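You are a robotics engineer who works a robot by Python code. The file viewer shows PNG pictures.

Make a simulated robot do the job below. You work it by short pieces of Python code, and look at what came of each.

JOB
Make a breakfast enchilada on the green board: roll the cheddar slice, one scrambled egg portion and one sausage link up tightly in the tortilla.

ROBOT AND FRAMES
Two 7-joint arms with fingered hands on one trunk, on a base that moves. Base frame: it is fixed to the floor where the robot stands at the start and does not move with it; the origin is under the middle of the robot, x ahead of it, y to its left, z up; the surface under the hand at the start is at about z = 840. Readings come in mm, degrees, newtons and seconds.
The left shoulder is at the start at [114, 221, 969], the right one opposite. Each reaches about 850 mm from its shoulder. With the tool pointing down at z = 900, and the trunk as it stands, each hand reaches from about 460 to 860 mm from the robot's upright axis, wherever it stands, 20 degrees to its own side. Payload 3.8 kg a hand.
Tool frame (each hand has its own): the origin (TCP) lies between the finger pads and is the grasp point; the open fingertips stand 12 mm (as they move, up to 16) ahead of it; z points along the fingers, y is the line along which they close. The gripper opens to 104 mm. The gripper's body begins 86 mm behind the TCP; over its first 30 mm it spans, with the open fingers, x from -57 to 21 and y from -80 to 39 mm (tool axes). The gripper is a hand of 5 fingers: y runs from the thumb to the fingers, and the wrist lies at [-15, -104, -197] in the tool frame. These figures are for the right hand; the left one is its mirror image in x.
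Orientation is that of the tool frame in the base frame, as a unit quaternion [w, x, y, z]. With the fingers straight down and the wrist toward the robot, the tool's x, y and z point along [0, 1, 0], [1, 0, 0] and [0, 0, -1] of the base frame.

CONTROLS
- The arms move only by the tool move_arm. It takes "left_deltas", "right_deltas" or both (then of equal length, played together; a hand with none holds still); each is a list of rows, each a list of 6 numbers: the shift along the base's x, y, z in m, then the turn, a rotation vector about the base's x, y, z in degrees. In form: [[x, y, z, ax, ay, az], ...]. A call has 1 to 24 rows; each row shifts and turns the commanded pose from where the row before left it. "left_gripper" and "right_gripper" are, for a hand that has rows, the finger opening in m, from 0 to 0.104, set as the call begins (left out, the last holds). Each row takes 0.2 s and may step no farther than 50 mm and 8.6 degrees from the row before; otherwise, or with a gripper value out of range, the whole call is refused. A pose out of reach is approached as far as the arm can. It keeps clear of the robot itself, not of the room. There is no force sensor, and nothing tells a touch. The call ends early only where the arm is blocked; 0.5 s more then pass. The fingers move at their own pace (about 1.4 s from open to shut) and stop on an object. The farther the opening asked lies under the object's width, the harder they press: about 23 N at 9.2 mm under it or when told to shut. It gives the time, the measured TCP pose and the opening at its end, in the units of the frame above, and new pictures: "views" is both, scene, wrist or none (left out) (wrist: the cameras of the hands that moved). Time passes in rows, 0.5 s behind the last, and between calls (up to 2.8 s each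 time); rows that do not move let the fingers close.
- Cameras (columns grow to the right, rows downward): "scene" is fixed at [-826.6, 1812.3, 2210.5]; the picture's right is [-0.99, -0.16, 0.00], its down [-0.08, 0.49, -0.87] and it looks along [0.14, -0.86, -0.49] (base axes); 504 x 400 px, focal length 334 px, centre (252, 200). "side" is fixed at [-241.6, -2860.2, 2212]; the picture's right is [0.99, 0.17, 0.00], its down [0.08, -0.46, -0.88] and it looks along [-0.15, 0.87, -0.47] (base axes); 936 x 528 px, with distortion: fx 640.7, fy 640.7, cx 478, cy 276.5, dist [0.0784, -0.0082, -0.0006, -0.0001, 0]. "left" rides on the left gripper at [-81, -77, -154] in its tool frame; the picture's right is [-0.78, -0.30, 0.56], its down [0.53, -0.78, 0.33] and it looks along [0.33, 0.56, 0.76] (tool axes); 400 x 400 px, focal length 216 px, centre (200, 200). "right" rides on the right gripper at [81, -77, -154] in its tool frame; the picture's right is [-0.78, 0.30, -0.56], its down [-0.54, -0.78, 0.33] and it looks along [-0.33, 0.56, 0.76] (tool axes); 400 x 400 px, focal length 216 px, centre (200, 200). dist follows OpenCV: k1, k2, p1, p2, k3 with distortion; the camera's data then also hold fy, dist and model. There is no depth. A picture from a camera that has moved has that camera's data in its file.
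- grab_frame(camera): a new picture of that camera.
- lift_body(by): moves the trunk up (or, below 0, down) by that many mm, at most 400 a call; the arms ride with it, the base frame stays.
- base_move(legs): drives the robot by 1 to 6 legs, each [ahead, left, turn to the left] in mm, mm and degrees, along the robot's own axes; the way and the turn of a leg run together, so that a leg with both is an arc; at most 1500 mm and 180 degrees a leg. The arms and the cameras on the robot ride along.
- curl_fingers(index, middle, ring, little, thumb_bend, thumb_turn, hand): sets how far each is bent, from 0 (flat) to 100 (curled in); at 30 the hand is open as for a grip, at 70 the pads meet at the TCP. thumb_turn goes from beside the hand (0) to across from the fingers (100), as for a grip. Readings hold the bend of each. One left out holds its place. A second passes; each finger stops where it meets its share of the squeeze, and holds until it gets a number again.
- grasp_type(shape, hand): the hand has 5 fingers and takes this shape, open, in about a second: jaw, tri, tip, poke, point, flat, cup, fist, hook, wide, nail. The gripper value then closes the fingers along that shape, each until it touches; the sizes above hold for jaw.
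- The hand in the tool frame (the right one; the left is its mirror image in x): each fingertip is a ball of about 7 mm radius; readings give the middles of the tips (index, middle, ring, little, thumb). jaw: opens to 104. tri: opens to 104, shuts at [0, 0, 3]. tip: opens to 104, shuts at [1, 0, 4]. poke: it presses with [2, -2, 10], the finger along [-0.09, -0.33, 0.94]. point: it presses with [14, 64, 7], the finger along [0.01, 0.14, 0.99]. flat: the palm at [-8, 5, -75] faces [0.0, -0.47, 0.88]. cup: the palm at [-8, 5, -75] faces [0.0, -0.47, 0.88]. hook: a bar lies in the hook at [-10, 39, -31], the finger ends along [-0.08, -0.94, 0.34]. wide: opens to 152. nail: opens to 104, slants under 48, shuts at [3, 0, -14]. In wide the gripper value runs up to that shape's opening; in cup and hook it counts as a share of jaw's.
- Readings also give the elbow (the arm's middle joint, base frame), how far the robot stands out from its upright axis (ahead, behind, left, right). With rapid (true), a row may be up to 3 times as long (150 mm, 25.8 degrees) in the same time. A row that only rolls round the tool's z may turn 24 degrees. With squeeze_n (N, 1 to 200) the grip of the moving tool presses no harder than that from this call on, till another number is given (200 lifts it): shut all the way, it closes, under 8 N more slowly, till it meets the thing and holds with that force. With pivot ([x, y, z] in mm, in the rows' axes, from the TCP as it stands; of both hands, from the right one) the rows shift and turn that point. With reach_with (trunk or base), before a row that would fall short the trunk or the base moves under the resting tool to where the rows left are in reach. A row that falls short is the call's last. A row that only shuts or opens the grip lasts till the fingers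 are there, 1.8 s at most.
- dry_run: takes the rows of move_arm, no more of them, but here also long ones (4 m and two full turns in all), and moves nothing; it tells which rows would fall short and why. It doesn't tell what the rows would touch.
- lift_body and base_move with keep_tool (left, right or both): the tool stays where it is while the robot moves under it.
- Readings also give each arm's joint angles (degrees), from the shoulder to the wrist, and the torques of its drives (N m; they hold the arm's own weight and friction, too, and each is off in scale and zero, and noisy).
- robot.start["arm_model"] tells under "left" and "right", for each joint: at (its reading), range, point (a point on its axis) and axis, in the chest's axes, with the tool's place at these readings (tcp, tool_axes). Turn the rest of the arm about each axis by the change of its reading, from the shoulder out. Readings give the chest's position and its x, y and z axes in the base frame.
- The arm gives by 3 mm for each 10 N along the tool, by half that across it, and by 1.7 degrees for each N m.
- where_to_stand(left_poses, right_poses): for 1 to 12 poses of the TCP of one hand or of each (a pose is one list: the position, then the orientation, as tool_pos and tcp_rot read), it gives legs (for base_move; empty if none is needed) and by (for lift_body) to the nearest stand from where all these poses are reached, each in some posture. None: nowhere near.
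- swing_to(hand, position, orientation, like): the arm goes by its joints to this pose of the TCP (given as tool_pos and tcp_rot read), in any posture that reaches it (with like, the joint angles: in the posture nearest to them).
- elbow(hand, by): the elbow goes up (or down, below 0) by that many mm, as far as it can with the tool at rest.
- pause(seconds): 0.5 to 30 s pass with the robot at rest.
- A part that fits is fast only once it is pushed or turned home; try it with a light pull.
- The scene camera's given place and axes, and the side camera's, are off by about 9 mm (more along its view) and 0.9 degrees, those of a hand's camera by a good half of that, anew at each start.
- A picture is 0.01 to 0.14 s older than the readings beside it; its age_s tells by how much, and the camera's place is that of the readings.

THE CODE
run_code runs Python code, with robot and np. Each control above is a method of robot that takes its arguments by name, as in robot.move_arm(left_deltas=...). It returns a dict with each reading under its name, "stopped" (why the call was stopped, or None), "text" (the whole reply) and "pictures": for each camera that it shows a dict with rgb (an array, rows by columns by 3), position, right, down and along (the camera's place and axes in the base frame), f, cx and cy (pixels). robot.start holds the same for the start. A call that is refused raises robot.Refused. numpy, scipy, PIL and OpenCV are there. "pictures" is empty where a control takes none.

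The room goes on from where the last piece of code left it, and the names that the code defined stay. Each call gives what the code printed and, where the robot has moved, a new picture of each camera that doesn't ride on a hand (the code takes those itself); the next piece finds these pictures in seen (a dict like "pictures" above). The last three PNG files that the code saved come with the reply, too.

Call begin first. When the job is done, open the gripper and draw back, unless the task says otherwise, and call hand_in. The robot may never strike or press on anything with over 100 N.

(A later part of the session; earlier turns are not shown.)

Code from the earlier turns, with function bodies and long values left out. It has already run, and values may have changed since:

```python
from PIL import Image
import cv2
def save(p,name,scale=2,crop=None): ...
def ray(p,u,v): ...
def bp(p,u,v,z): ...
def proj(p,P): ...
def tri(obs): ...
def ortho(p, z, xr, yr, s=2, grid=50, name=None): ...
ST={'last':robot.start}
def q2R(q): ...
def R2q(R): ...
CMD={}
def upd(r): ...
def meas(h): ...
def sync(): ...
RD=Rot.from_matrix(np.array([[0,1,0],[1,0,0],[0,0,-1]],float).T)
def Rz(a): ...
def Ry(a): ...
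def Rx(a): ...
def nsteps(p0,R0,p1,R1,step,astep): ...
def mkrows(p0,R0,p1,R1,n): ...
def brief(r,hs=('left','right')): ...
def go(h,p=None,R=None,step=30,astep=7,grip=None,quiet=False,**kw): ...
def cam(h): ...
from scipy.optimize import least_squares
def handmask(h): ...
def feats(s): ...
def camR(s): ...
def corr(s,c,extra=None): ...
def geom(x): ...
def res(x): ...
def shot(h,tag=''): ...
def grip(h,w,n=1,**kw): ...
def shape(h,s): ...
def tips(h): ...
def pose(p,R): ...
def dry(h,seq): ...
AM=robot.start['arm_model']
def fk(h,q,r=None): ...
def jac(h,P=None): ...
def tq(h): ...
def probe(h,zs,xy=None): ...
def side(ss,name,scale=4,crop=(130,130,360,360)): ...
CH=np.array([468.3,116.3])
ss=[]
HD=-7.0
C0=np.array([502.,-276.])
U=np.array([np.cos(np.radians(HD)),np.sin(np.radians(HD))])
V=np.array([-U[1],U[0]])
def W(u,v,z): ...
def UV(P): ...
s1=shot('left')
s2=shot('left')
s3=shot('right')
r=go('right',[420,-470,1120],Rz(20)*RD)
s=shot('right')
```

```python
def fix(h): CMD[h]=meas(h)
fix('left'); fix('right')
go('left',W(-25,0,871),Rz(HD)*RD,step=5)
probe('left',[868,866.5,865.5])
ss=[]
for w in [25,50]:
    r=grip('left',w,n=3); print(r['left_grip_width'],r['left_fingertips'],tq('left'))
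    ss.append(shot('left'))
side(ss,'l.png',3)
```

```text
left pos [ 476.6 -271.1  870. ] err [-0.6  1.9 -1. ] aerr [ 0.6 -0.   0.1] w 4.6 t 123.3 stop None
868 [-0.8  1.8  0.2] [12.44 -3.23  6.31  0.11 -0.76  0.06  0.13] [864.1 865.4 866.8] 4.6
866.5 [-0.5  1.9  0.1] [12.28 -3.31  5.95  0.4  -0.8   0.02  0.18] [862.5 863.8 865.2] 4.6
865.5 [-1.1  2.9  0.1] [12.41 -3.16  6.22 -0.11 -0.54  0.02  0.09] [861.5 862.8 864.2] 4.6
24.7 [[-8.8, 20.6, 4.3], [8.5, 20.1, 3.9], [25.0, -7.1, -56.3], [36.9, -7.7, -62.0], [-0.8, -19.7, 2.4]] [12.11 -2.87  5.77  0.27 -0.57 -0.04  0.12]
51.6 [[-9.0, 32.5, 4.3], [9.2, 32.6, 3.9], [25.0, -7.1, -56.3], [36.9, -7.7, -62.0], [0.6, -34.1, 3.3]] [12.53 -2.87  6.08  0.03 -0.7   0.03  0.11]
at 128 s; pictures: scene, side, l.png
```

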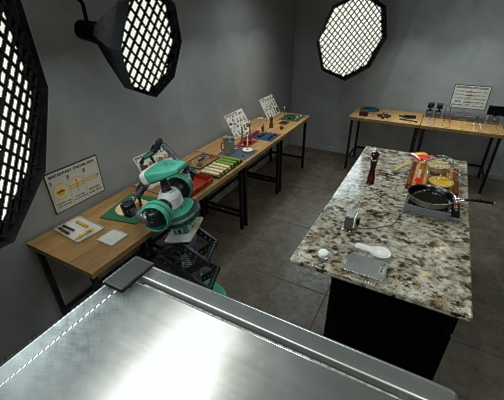

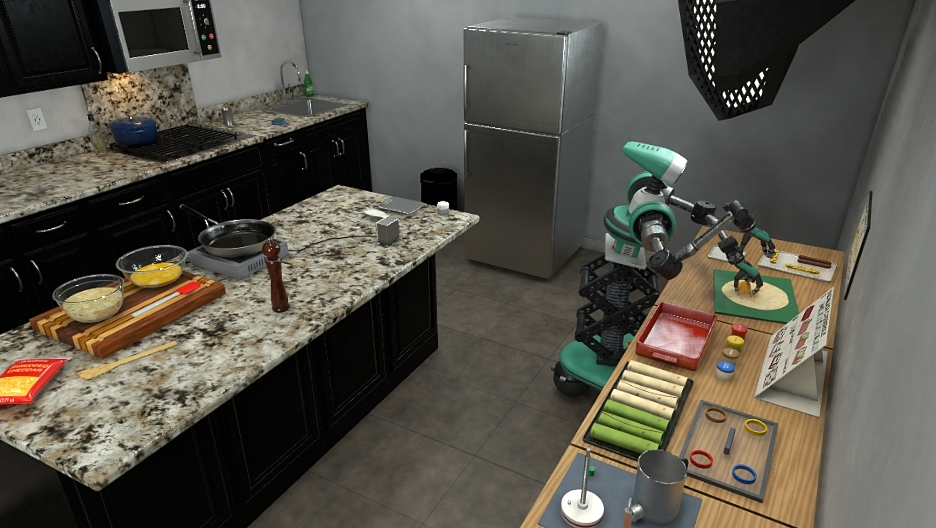

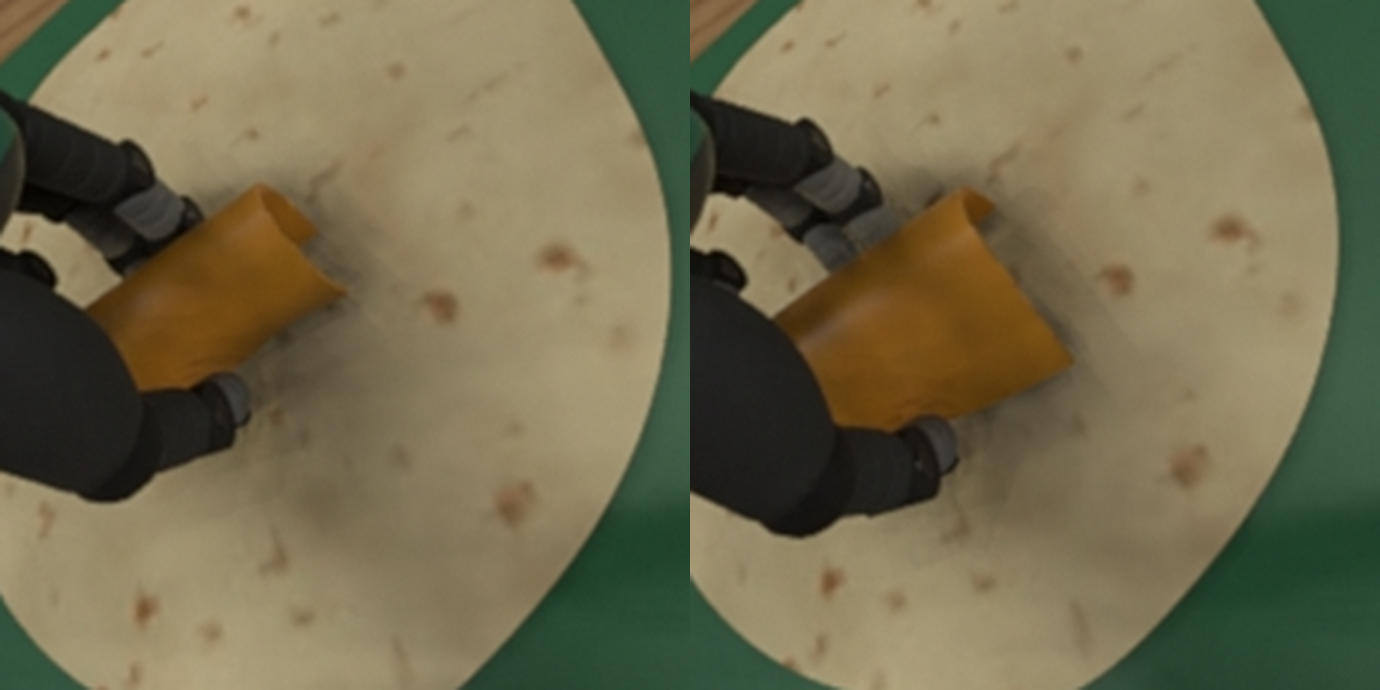

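```python
probe('left',[868])
r=grip('left',100,n=4); s1=shot('left')
go('left',W(-25,0,930),None,step=15)
s2=shot('left')
side([s1,s2],'l.png',2,None)
def orthoUV(p,z,ur=(-160,160),vr=(-170,170),s=3,grid=20,name=None):
    H=int((ur[1]-ur[0])*s);Wd=int((vr[1]-vr[0])*s)
    uu,vv=np.meshgrid(ur[1]-(np.arange(H)+.5)/s,vr[1]-(np.arange(Wd)+.5)/s,indexing='ij')
    P=np.concatenate([C0+uu[...,None]*U+vv[...,None]*V,np.full(uu.shape+(1,),z)],-1)
    uv=proj(p,P).astype(np.float32)-0.5
    im=cv2.remap(p['rgb'],uv[...,0],uv[...,1],cv2.INTER_CUBIC).copy(); ov=im.copy()
    for x in range(int(np.ceil(ur[0]/grid)*grid),int(ur[1])+1,grid):
        r=int((ur[1]-x)*s);cv2.line(ov,(0,r),(Wd,r),(0,255,255),1)
        for q in(im,ov):cv2.putText(q,str(x),(2,r-2),0,0.42,(255,255,255),1)
    for y in range(int(np.ceil(vr[0]/grid)*grid),int(vr[1])+1,grid):
        c=int((vr[1]-y)*s);cv2.line(ov,(c,0),(c,H),(0,255,255),1)
        for q in(im,ov):cv2.putText(q,str(y),(c+2,12),0,0.42,(255,255,255),1)
    im=cv2.addWeighted(im,0.75,ov,0.25,0)
    if name: Image.fromarray(im).save(name)
    return im
orthoUV(s2,852,name='o.png');
```

```text
868 [-0.9  2.5 -1.3] [12.71 -2.47  6.41 -0.13 -0.64 -0.08  0.1 ] [862.3 863.7 863.4] 51.2
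left pos [ 477.  -271.5  928.4] err [-0.2  1.5 -1.6] aerr [0.3 0.4 0.1] w 97.4 t 131.7 stop None
at 132 s; pictures: scene, side, l.png, o.png
```

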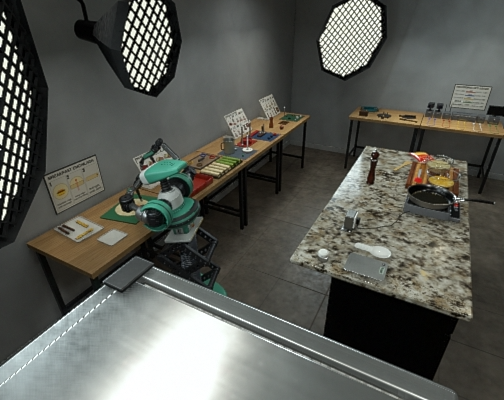

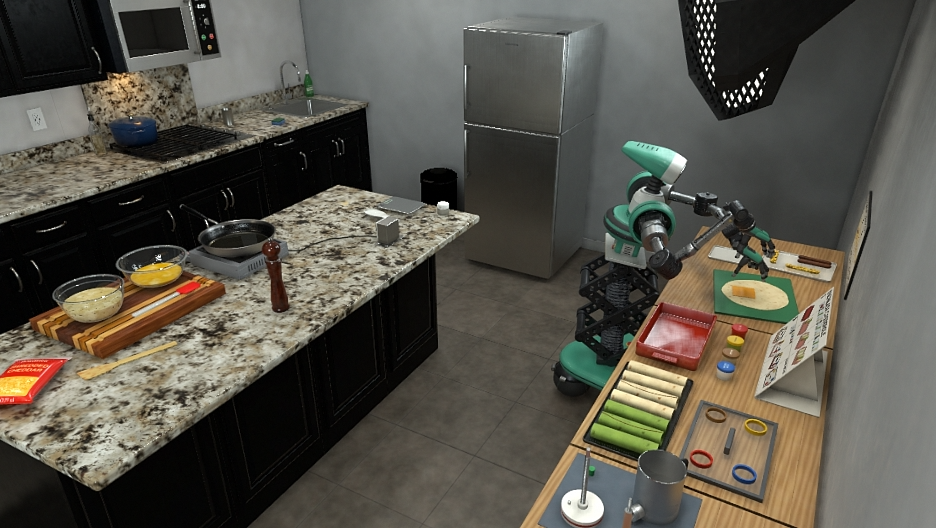

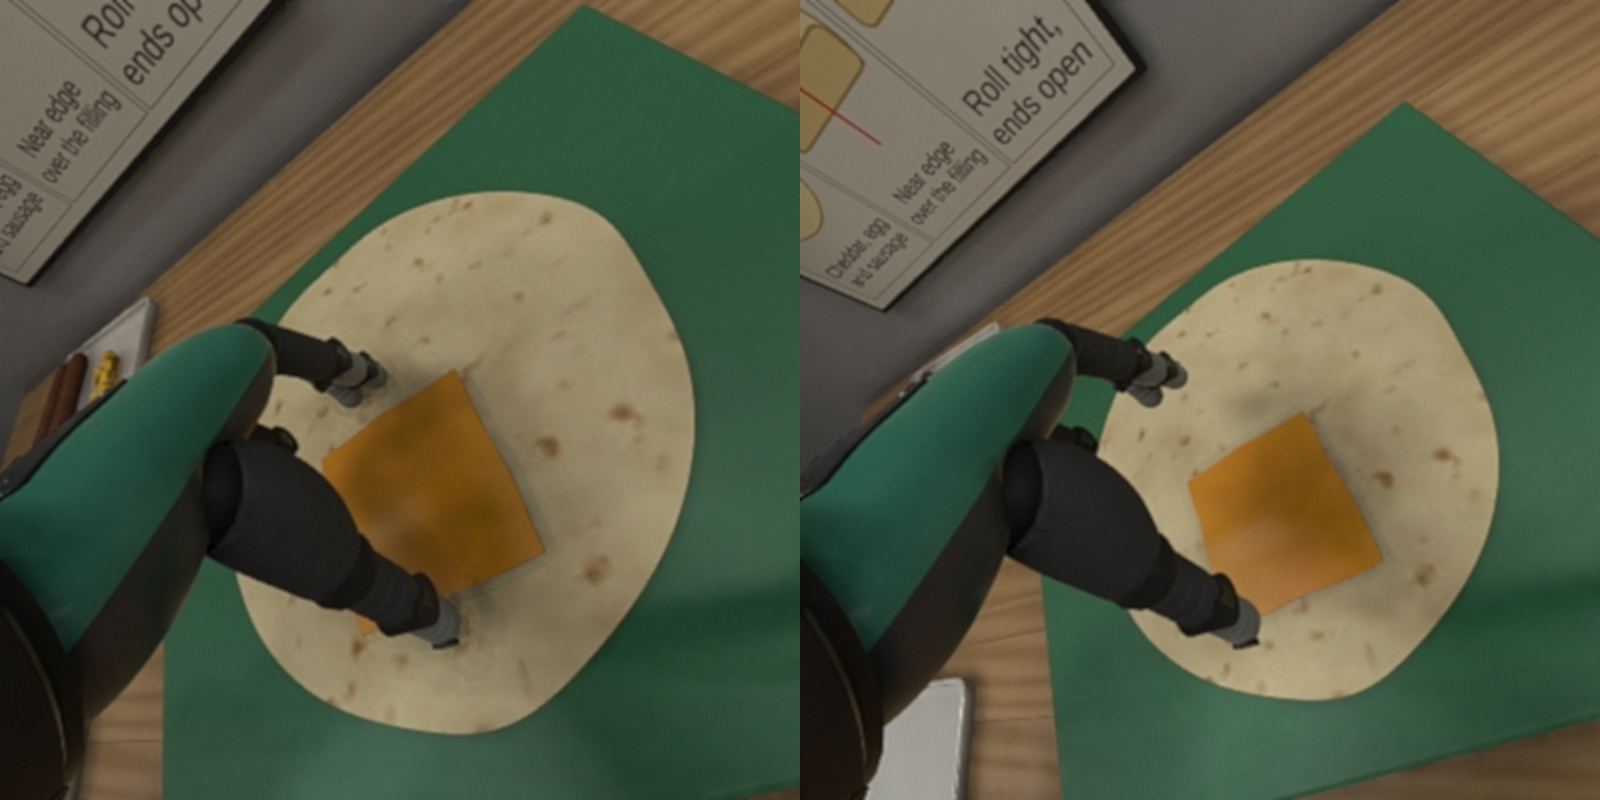

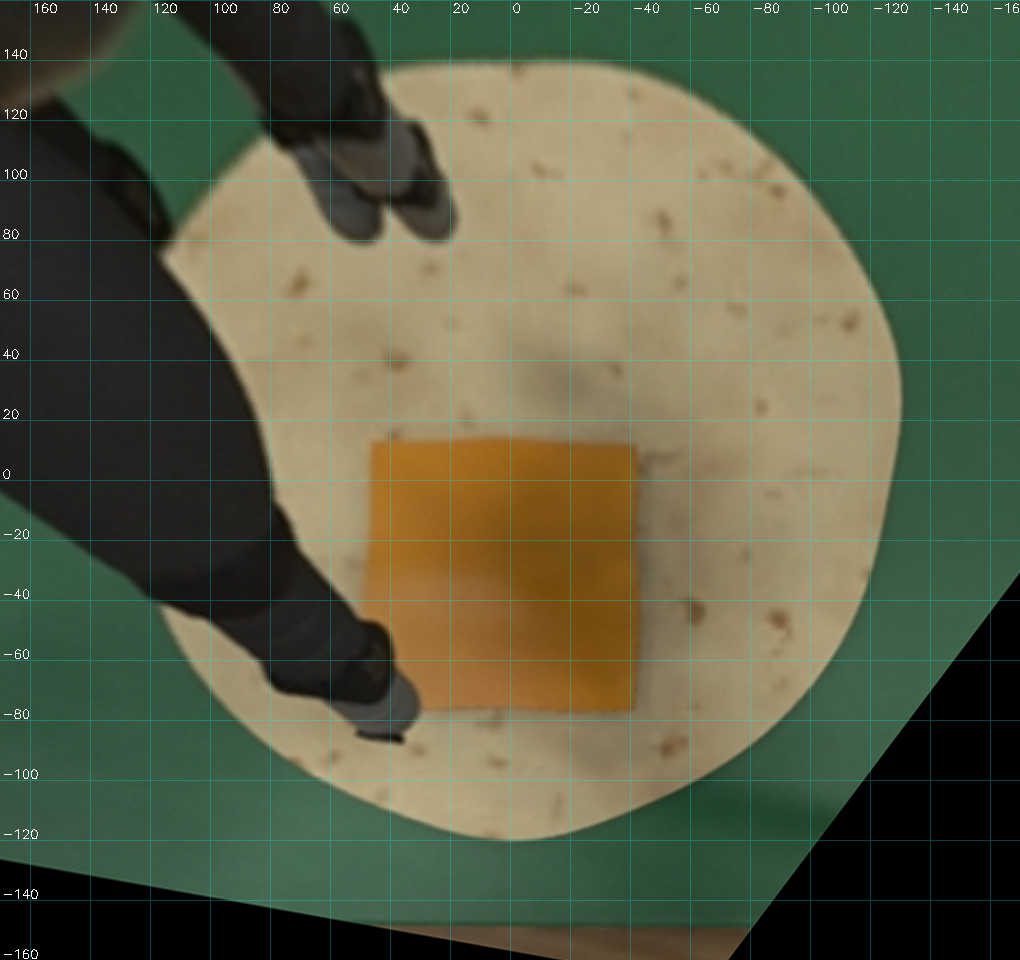

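```python
go('left',W(-25,0,960),None)
shape('left','jaw'); grip('left',52)
EG=np.array([678.,119.]); RE=Rz(-17)*RD
dry('left',[([*EG,960],RE),([*EG,858],RE)])
r=go('left',[EG[0]-30,EG[1]+30,950],RE); fix('left'); e1=shot('left')
r=go('left',[*EG,900],RE); e2=shot('left'); print(r['left_joint angles'])
side([e1,e2],'l.png',2,None)
a=ortho(e1,851,(610,750),(30,210),4.5,grid=20);b=ortho(e2,851,(610,750),(30,210),4.5,grid=20)
Image.fromarray(np.hstack([a,b])).save('o.png')
```

```text
left pos [ 476.4 -272.   956.7] err [-0.8  1.  -3.3] aerr [0.5 0.5 0. ] w 97.4 t 132.5 stop None
every row is in reach
left fingertips at the last pose, as now bent (base frame): [[706.0, 106.0, 853.0], [712.0, 122.0, 853.0], [718.0, 136.0, 857.0], [725.0, 151.0, 869.0], [646.0, 130.0, 854.0]]
left pos [645.3 151.  948. ] err [-2.7  2.  -2. ] aerr [0.1 0.2 0. ] w 51.9 t 138.9 stop None
left pos [679.1 119.  901.7] err [1.1 0.  1.7] aerr [ 0.3  0.1 -0.2] w 51.9 t 139.9 stop None
[95.1, 33.7, -84.2, 75.7, 67.9, -58.7, 29.0]
at 140 s; pictures: scene, side, l.png, o.png
```

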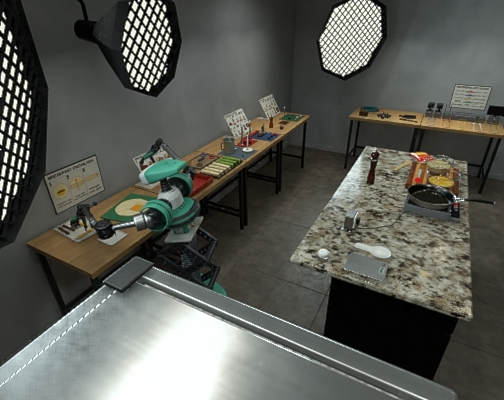

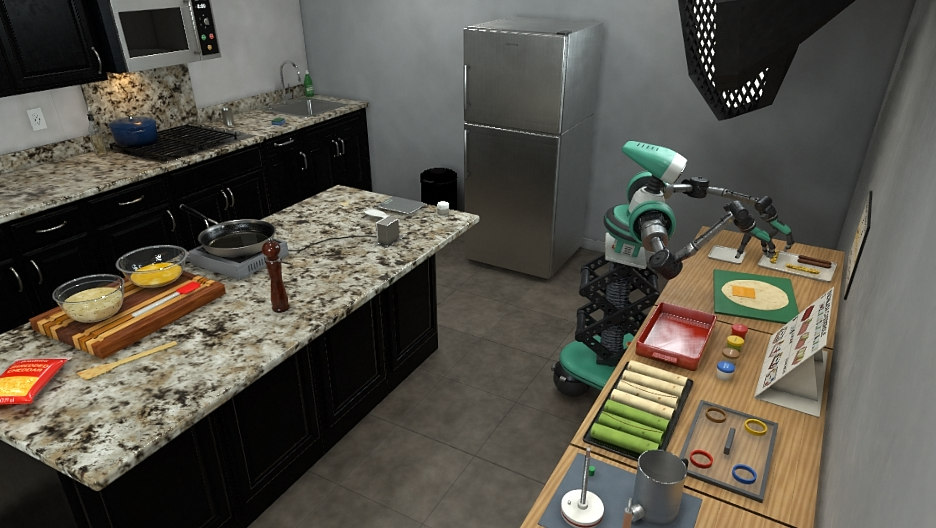

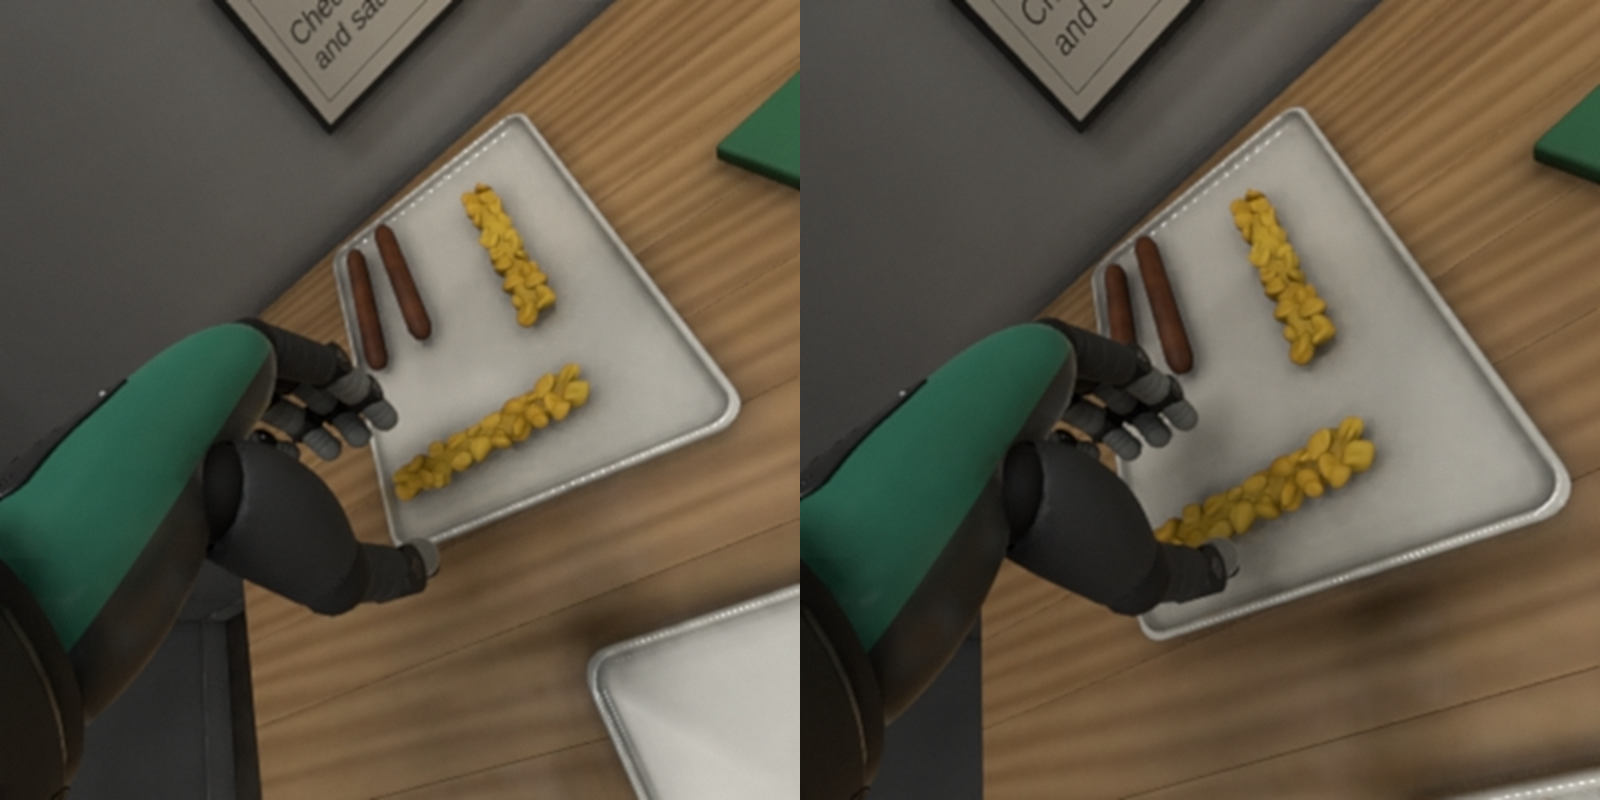

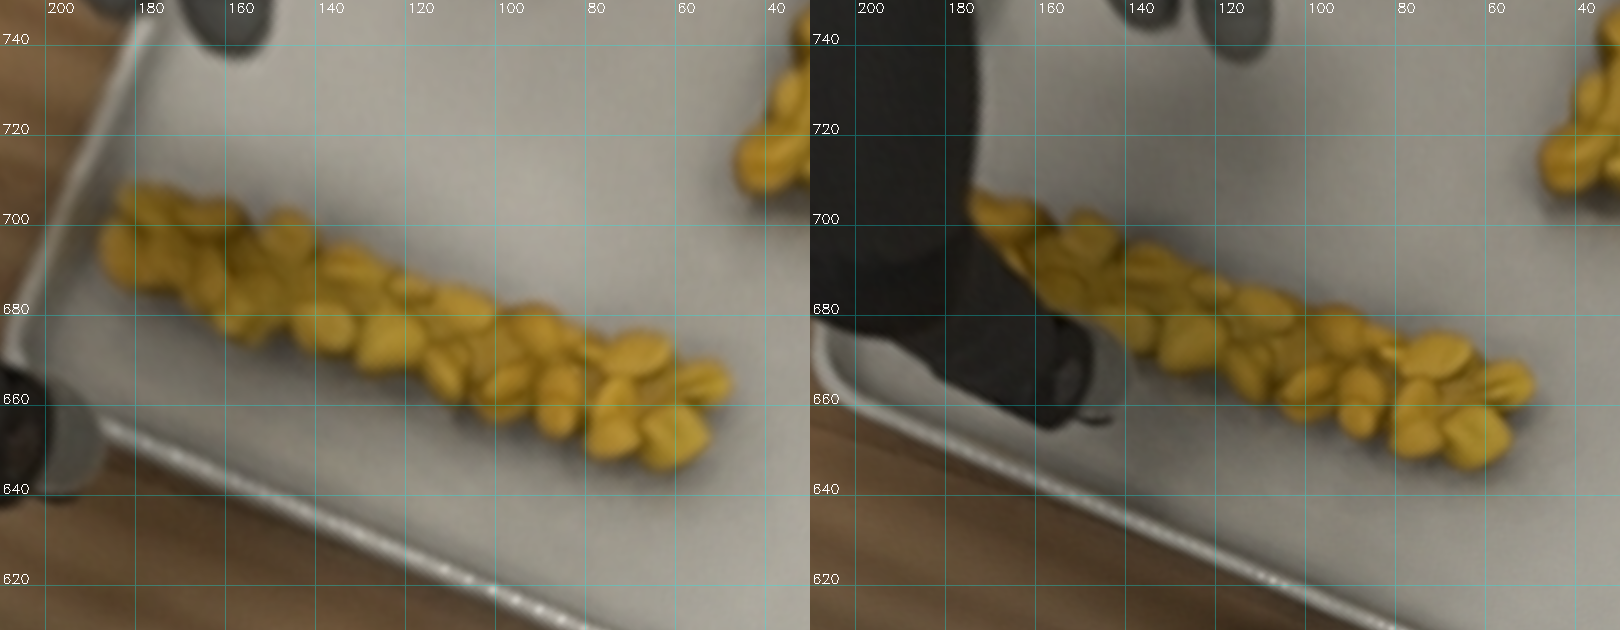

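```python
grip('left',44)
EG=np.array([676.,115.5])
go('left',[*EG,866],RE,step=10)
probe('left',[860,857.5,856])
s1=shot('left')
r=grip('left',0,n=8,squeeze_n=3); print(r['left_grip_width'],r['left_fingertips'],tq('left'))
s2=shot('left')
r=go('left',[*EG,885],None,step=6); print(r['left_fingertips'])
s3=shot('left')
side([s1,s2,s3],'l.png',2.6)
```

```text
left pos [677.8 115.2 868.9] err [ 1.8 -0.3  2.9] aerr [ 0.3  0.  -0.1] w 44.3 t 142.1 stop None
860 [ 2.2 -1.   1.8] [16.66 -0.84  7.82 -0.19 -0.33  0.58  0.11] [857.4 858.3 858.1] 44.3
857.5 [ 0.9 -1.1  2.9] [ 1.609e+01  1.000e-02  7.790e+00  0.000e+00 -3.300e-01  5.600e-01
  1.300e-01] [856.  856.9 856.7] 44.3
856 [ 1.5 -0.1  1.8] [16.16 -0.95  7.78 -0.29 -0.28  0.59  0.1 ] [853.4 854.3 854.1] 44.3
25.6 [[-6.1, 18.5, 3.3], [11.6, 17.2, 3.0], [28.4, 19.8, -0.3], [43.1, 15.0, -12.4], [0.3, -23.0, 2.8]] [16.29 -0.46  7.85 -0.06 -0.28  0.48  0.12]
left pos [678.3 114.7 886. ] err [ 2.3 -0.8  1. ] aerr [ 0.3  0.  -0.1] w 25.5 t 147.6 stop None
[[-6.1, 18.5, 3.3], [11.6, 17.2, 3.0], [28.4, 19.8, -0.3], [43.1, 15.0, -12.4], [0.3, -23.0, 2.8]]
at 148 s; pictures: scene, side, l.png
```

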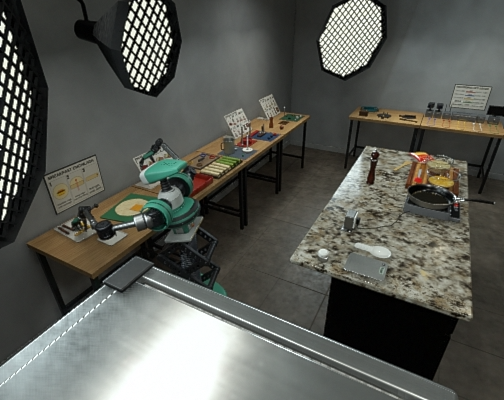

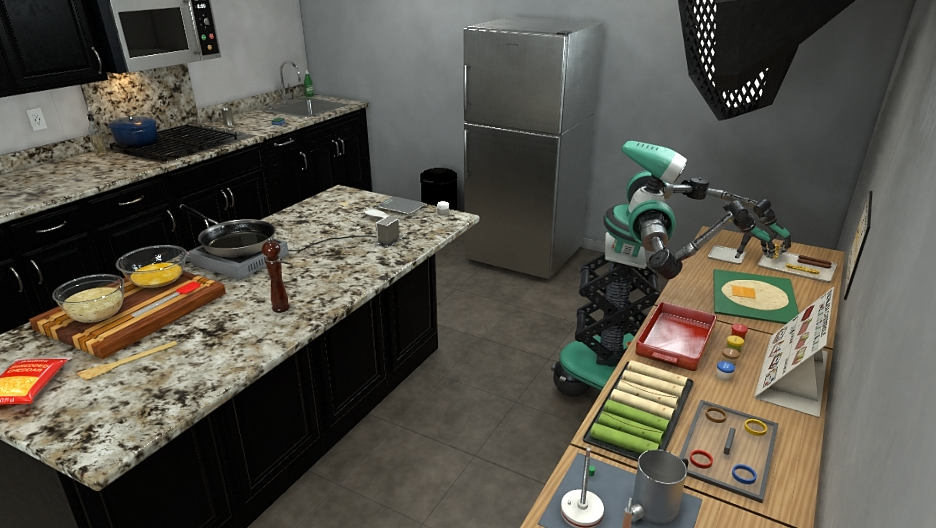

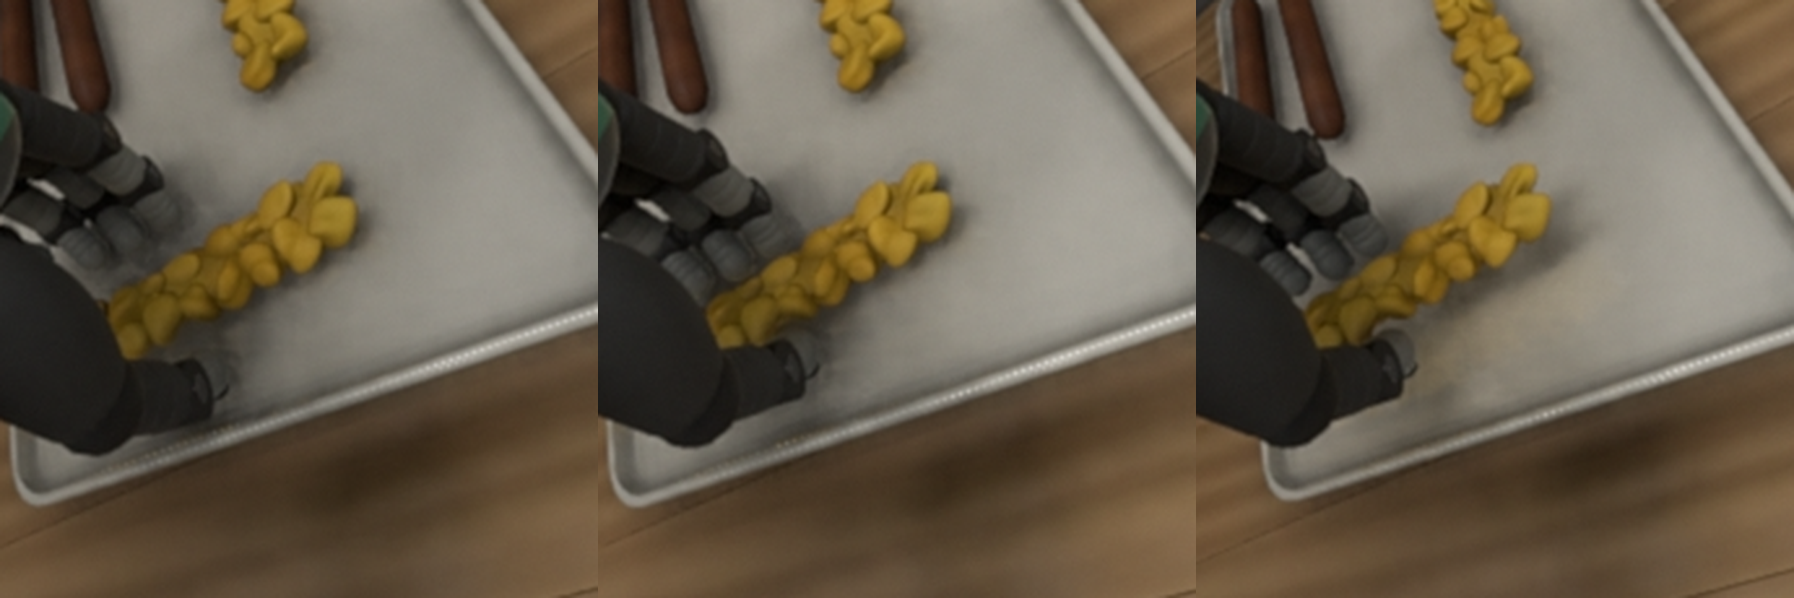

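```python
go('left',[*EG,915],None,step=10)
r=go('left',W(-41.5,-2.5,915),Rz(HD)*RD,step=20)
r=go('left',W(-41.5,-2.5,890),None,step=10); fix('left')
r=go('left',W(-41.5,-2.5,878),Rz(HD)*RD,step=6)
s=shot('left'); orthoUV(s,868,name='o.png'); print(r['left_grip_width'],UV(meas('left')[0]))
```

```text
left pos [677.9 115.7 918.1] err [1.9 0.2 3.1] aerr [ 0.3 -0.   0. ] w 25.5 t 148.5 stop None
left pos [ 460.4 -273.5  915.8] err [-0.1 -0.1  0.8] aerr [ 0.2  0.1 -0.1] w 24.0 t 153.7 stop None
left pos [ 463.  -275.5  891.7] err [ 2.5 -2.1  1.7] aerr [ 0.2  0.1 -0.1] w 24.0 t 154.7 stop None
left pos [ 459.6 -271.9  879.2] err [-0.9  1.5  1.2] aerr [ 0.2 -0.1 -0.1] w 24.0 t 155.5 stop None
24.0 [-42.58362114  -1.09782094 879.2       ]
at 156 s; pictures: scene, side, o.png
```

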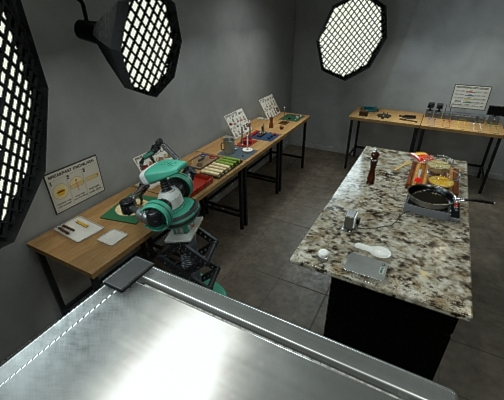

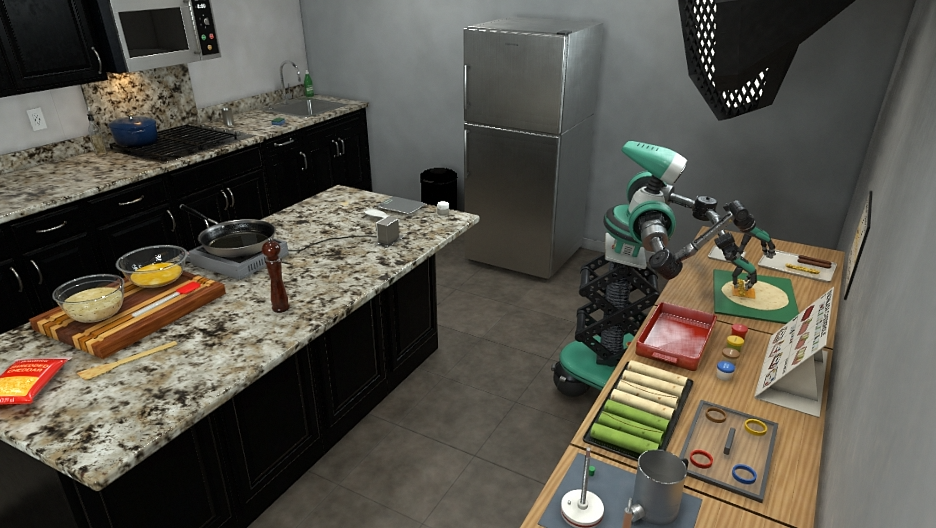

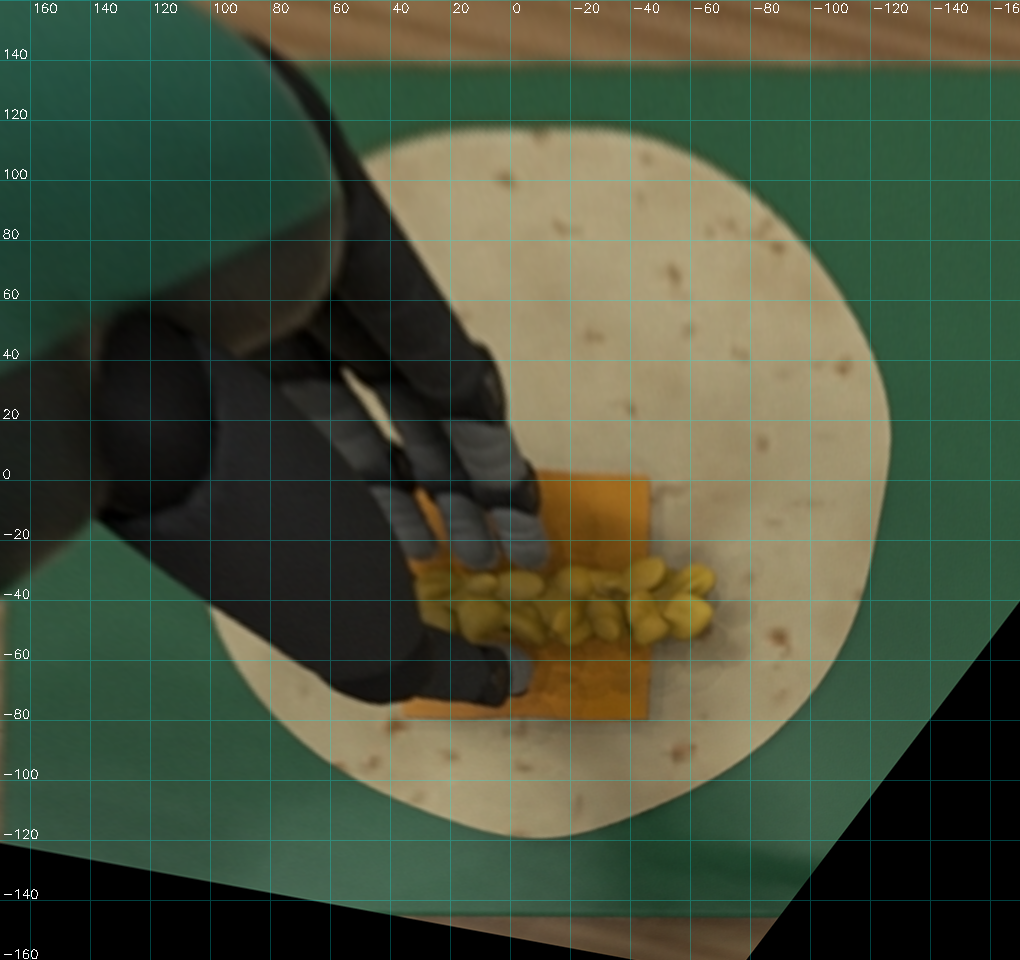

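```python
probe('left',[873,871,869.7])
r=grip('left',42,n=3); 
go('left',W(-41.5,-2.5,930),None,step=10)
go('left',W(-30,50,960),None,grip=60)
s=shot('left'); orthoUV(s,858,name='o.png'); 
dry('left',[([760,110,960],Rz(-110)*RD)])
```

```text
873 [0.1 1.9 1.2] [12.42 -2.01  6.88 -0.32 -0.84 -0.11  0.11] [870.3 871.2 871. ] 25.4
871 [0.4 2.1 0.5] [12.15 -2.32  6.76 -1.01 -0.82  0.03  0.09] [867.7 868.6 868.9] 25.5
869.7 [-2.2  4.   0.2] [12.68 -1.53  6.61 -0.62 -0.76 -0.07  0.1 ] [866.1 867.  867.2] 23.6
left pos [ 459.6 -272.8  929.9] err [-0.9  0.6 -0.1] aerr [ 0.2  0.1 -0.1] w 41.9 t 160.8 stop None
left pos [ 478.7 -220.1  960.9] err [0.4 2.6 0.9] aerr [ 0.1 -0.2 -0.2] w 58.8 t 161.9 stop None
left hand would fall short: row 1 (row 1: the arm is stretched; short by 126.0 mm and 30.0 degrees; no clear posture reaches the last pose from here; it does with the base 200.0 mm ahead and 0.0 to the left; with reach_with the robot looks for a place from which the rows are in reach)
left fingertips at the last pose, as now bent (base frame): [[741.0, 79.0, 956.0], [757.0, 74.0, 956.0], [773.0, 67.0, 960.0], [786.0, 60.0, 972.0], [773.0, 148.0, 957.0]]
at 162 s; pictures: scene, side, o.png
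```

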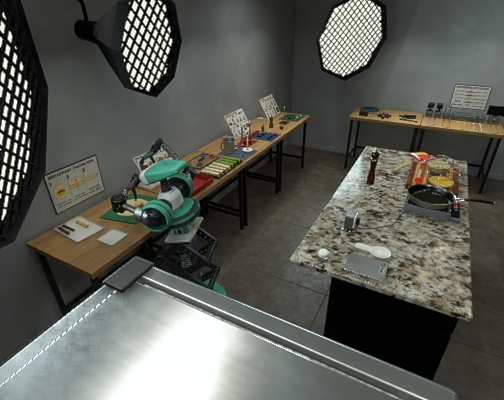

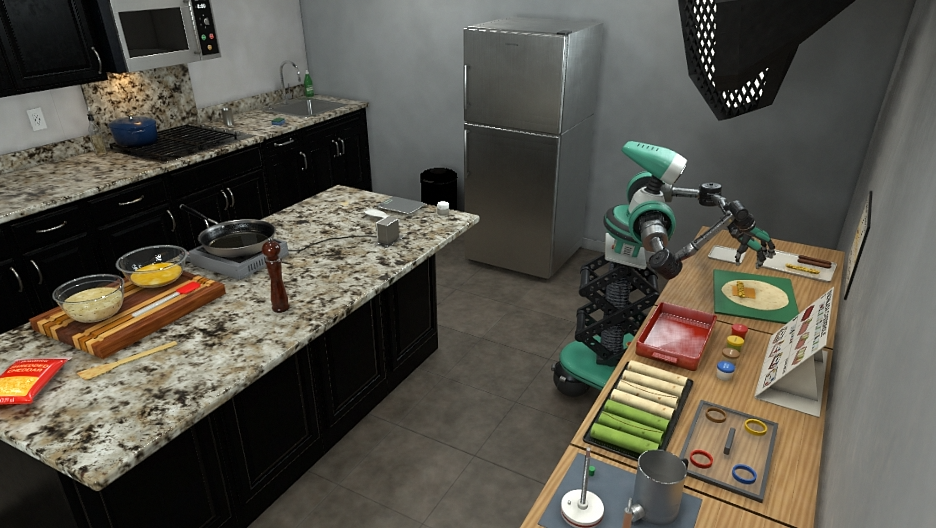

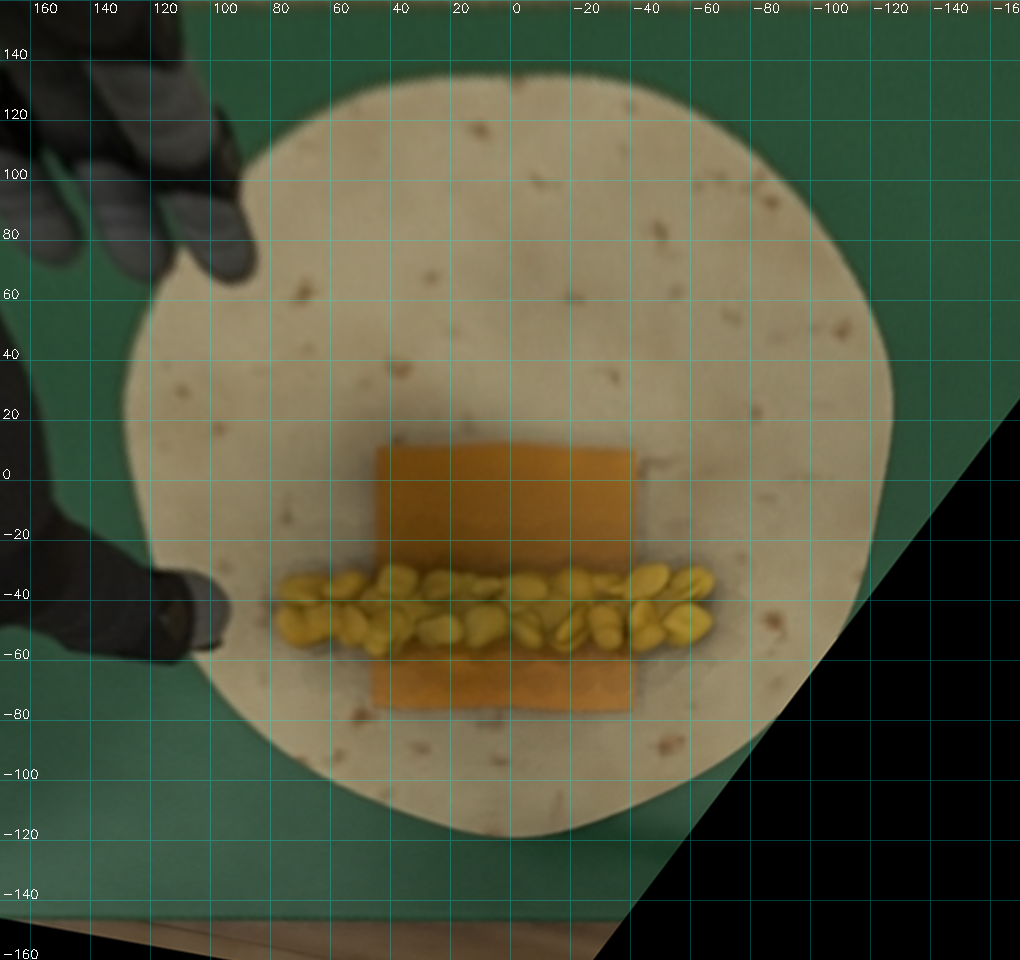

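```python
def ik(h,p,R,q0,r=None,wq=0.02):
    lo,hi=np.array(AM[h]['range']).T
    def f(q):
        t,Rt,_,_=fk(h,q,r); return np.r_[t-p,np.degrees((Rt*R.inv()).as_rotvec())*4,wq*(q-q0)]
    s=least_squares(f,np.clip(q0,lo+2,hi-2),bounds=(lo+1,hi-1),max_nfev=60)
    e=s.fun; return s.x,np.linalg.norm(e[:3]),np.linalg.norm(e[3:6])/4
def fake(bx,by,hd,lift):
    # lift relative to start
    cx=76.7+(22.8-76.7)*lift/120; cz=983.8+(1120-983.8)*lift/120; pit=21.6+(10.3-21.6)*lift/120
    Rb=Rz(hd); return {'chest axes':(Rb*Ry(pit)).as_matrix().T,'chest position':np.array([bx,by,0])+Rb.apply([cx,0,cz])}
SA=np.array([839.,70.,857.])
qL=np.array(ST['last']['left_joint angles'])
for (bx,by,hd) in [(0,0,0),(0,0,-17),(20,60,-17),(20,60,-35)]:
  for lift in [0,60,120]:
    out=[]
    for tilt in [0,15,25,35]:
        R=Rz(-20)*Ry(-tilt)*Rz(-90)*RD
        q,ep,ea=ik('left',SA,R,np.array([95,33,-84,60,68,-58,100.]),fake(bx,by,hd,lift))
        out.append((tilt,round(ep),round(ea)))
    print(bx,by,hd,lift,out,np.round(q))
```

```text
0 0 0 0 [(0, 82, 20), (15, 57, 14), (25, 40, 10), (35, 64, 49)] [100.   4. -79.   3. 163. -62. 171.]
0 0 0 60 [(0, 93, 22), (15, 69, 16), (25, 54, 12), (35, 39, 9)] [ 107.    3. -121.   11.  -12.   61.   52.]
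0 0 0 120 [(0, 110, 25), (15, 87, 19), (25, 73, 15), (35, 60, 12)] [  95.    3. -116.   11.  -15.   53.   47.]
0 0 -17 0 [(0, 51, 12), (15, 25, 6), (25, 9, 2), (35, 0, 0)] [ 105.   34.  -51.   34.   99.  -79. -109.]
0 0 -17 60 [(0, 61, 15), (15, 36, 9), (25, 20, 5), (35, 5, 1)] [ 108.   23. -125.   11.   -8.   71.   51.]
0 0 -17 120 [(0, 75, 18), (15, 51, 12), (25, 36, 8), (35, 22, 5)] [  95.   22. -117.   11.  -12.   62.   46.]
20 60 -17 0 [(0, 43, 10), (15, 16, 4), (25, 0, 0), (35, 0, 0)] [102.  35. -52.  48.  98. -74. -98.]
20 60 -17 60 [(0, 53, 13), (15, 27, 6), (25, 10, 3), (35, 0, 0)] [ 117.   25. -137.   31.    0.   58.   54.]
20 60 -17 120 [(0, 67, 16), (15, 43, 10), (25, 27, 6), (35, 12, 3)] [  96.   16. -133.   11.    3.   60.   48.]
20 60 -35 0 [(0, 17, 4), (15, 0, 0), (25, 0, 0), (35, 0, 0)] [ 89.  71. -48.  69. 109. -70. -94.]
20 60 -35 60 [(0, 25, 6), (15, 0, 0), (25, 0, 0), (35, 0, 0)] [  76.   65.  -46.   62.  108.  -65. -101.]
20 60 -35 120 [(0, 37, 9), (15, 12, 3), (25, 0, 0), (35, 0, 0)] [ 112.   55. -136.   49.   -6.   48.   48.]
at 162 s; pictures: none, as the robot has not moved
```

```python
go('left',[540,60,1090],Rz(-20)*RD)
go('right',[430,-380,1150],RD)
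r=upd(robot.lift_body(by=-70)); sync()
r=upd(robot.base_move(legs=[[18,60,0],[0,0,-35]])); sync(); print(r['text'])
```

```text
left pos [ 538.4   63.6 1091.1] err [-1.6  3.6  1.1] aerr [ 0.1 -0.1 -0. ] w 58.8 t 164.6 stop None
right pos [ 430.8 -378.9 1151.8] err [0.8 1.1 1.8] aerr [ 0.2  0.2 -0. ] w 103.7 t 165.9 stop None
time_s: 169.9
left_tool_pos: [494.2, -199.0, 1020.3]
left_tcp_rot: [-0.001, 0.954, 0.3, 0.002]
left_grip_width: 58.8
left_shape: jaw
left_bend: [47.0, 47.0, 47.0, 47.0, 48.0, 100.0]
left_fingertips: [[-6.2, 37.0, 4.1], [10.9, 36.8, 4.0], [28.3, 37.7, -0.4], [42.1, 40.3, -12.5], [0.6, -38.1, 3.8]]
left_joint angles: [96.8, 29.9, -46.4, 107.5, 62.5, -104.3, 40.8]
left_joint torques: [13.12, -0.12, 6.76, -0.14, -0.48, 0.51, 0.12]
left_elbow: [509.0, 140.6, 1007.2]
right_tool_pos: [152.3, -499.3, 1082.0]
right_tcp_rot: [-0.003, 0.887, 0.461, 0.0]
right_grip_width: 103.7
right_shape: jaw
right_bend: [30.0, 30.0, 30.0, 30.0, 30.0, 97.0]
right_fingertips: [[5.7, 58.1, 3.1], [-10.8, 59.2, 4.4], [-28.0, 58.6, 0.1], [-42.8, 57.2, -19.8], [0.4, -59.4, 1.9]]
right_joint angles: [40.7, 93.4, 20.2, 114.6, 96.4, -95.6, 25.8]
right_joint torques: [5.33, 9.51, 6.03, -1.66, -0.17, 0.75, 0.03]
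right_elbow: [-190.8, -416.0, 1066.5]
trunk travel left (down, up): [-125.0, 332.0]
robot x, y, heading: [18.7, 59.8, -35.1]
stands out: [611.0, 368.0, 423.0, 578.0]
chest position: [60.0, 30.7, 1042.9]
chest axes: [[0.7847, -0.5515, -0.2829], [0.5751, 0.8181, 0.0004], [0.2312, -0.163, 0.9592]]
at 170 s; pictures: scene, side
```

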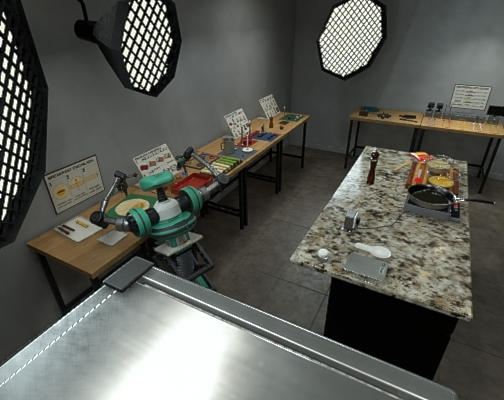

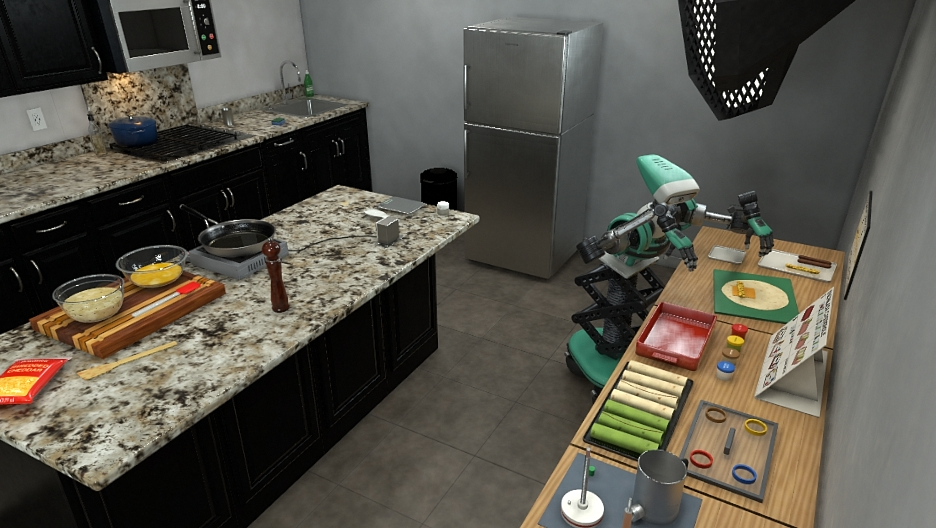

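```python
RS=Rz(-20.5)*Ry(-15)*Rz(-90)*RD
shape('left','tri'); grip('left',27)
dry('left',[([700,40,1000],Rz(-70)*RD),([800,80,950],RS),([839,70,900],RS),([839,70,857],RS)])
r=go('left',[700,40,1000],Rz(-70)*RD); print(r['left_joint angles'],r['left_elbow'])
r=go('left',[800,80,950],RS); print(r['left_joint angles'],r['left_elbow'])
s=shot('left'); save(s,'l.png',2); ortho(s,853,(730,950),(-20,180),4,grid=20,name='o.png'); e1=s
```

```text
left hand would fall short: row 3 (row 3: the arm is stretched; short by 7.0 mm and 0.0 degrees; another posture of the arm reaches the last pose; with reach_with the robot looks for a place from which the rows are in reach)
left fingertips at the last pose, as now bent (base frame): [[826.0, 54.0, 851.0], [841.0, 49.0, 855.0], [852.0, 74.0, 916.0], [861.0, 73.0, 926.0], [848.0, 91.0, 854.0]]
left pos [ 701.4   40.3 1001.2] err [1.4 0.3 1.2] aerr [-0.2 -0.   0.1] w 26.1 t 175.6 stop None
[84.4, 64.0, -30.4, 86.9, 88.6, -93.1, -17.3] [481.4, 317.7, 1001.8]
left pos [799.1  79.2 950.4] err [-0.9 -0.8  0.4] aerr [ 0.  -0.2 -0.1] w 26.1 t 177.5 stop None
[94.9, 51.1, -33.5, 46.6, 87.2, -101.2, -86.0] [505.6, 253.9, 1017.3]
at 177 s; pictures: scene, side, l.png, o.png
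```

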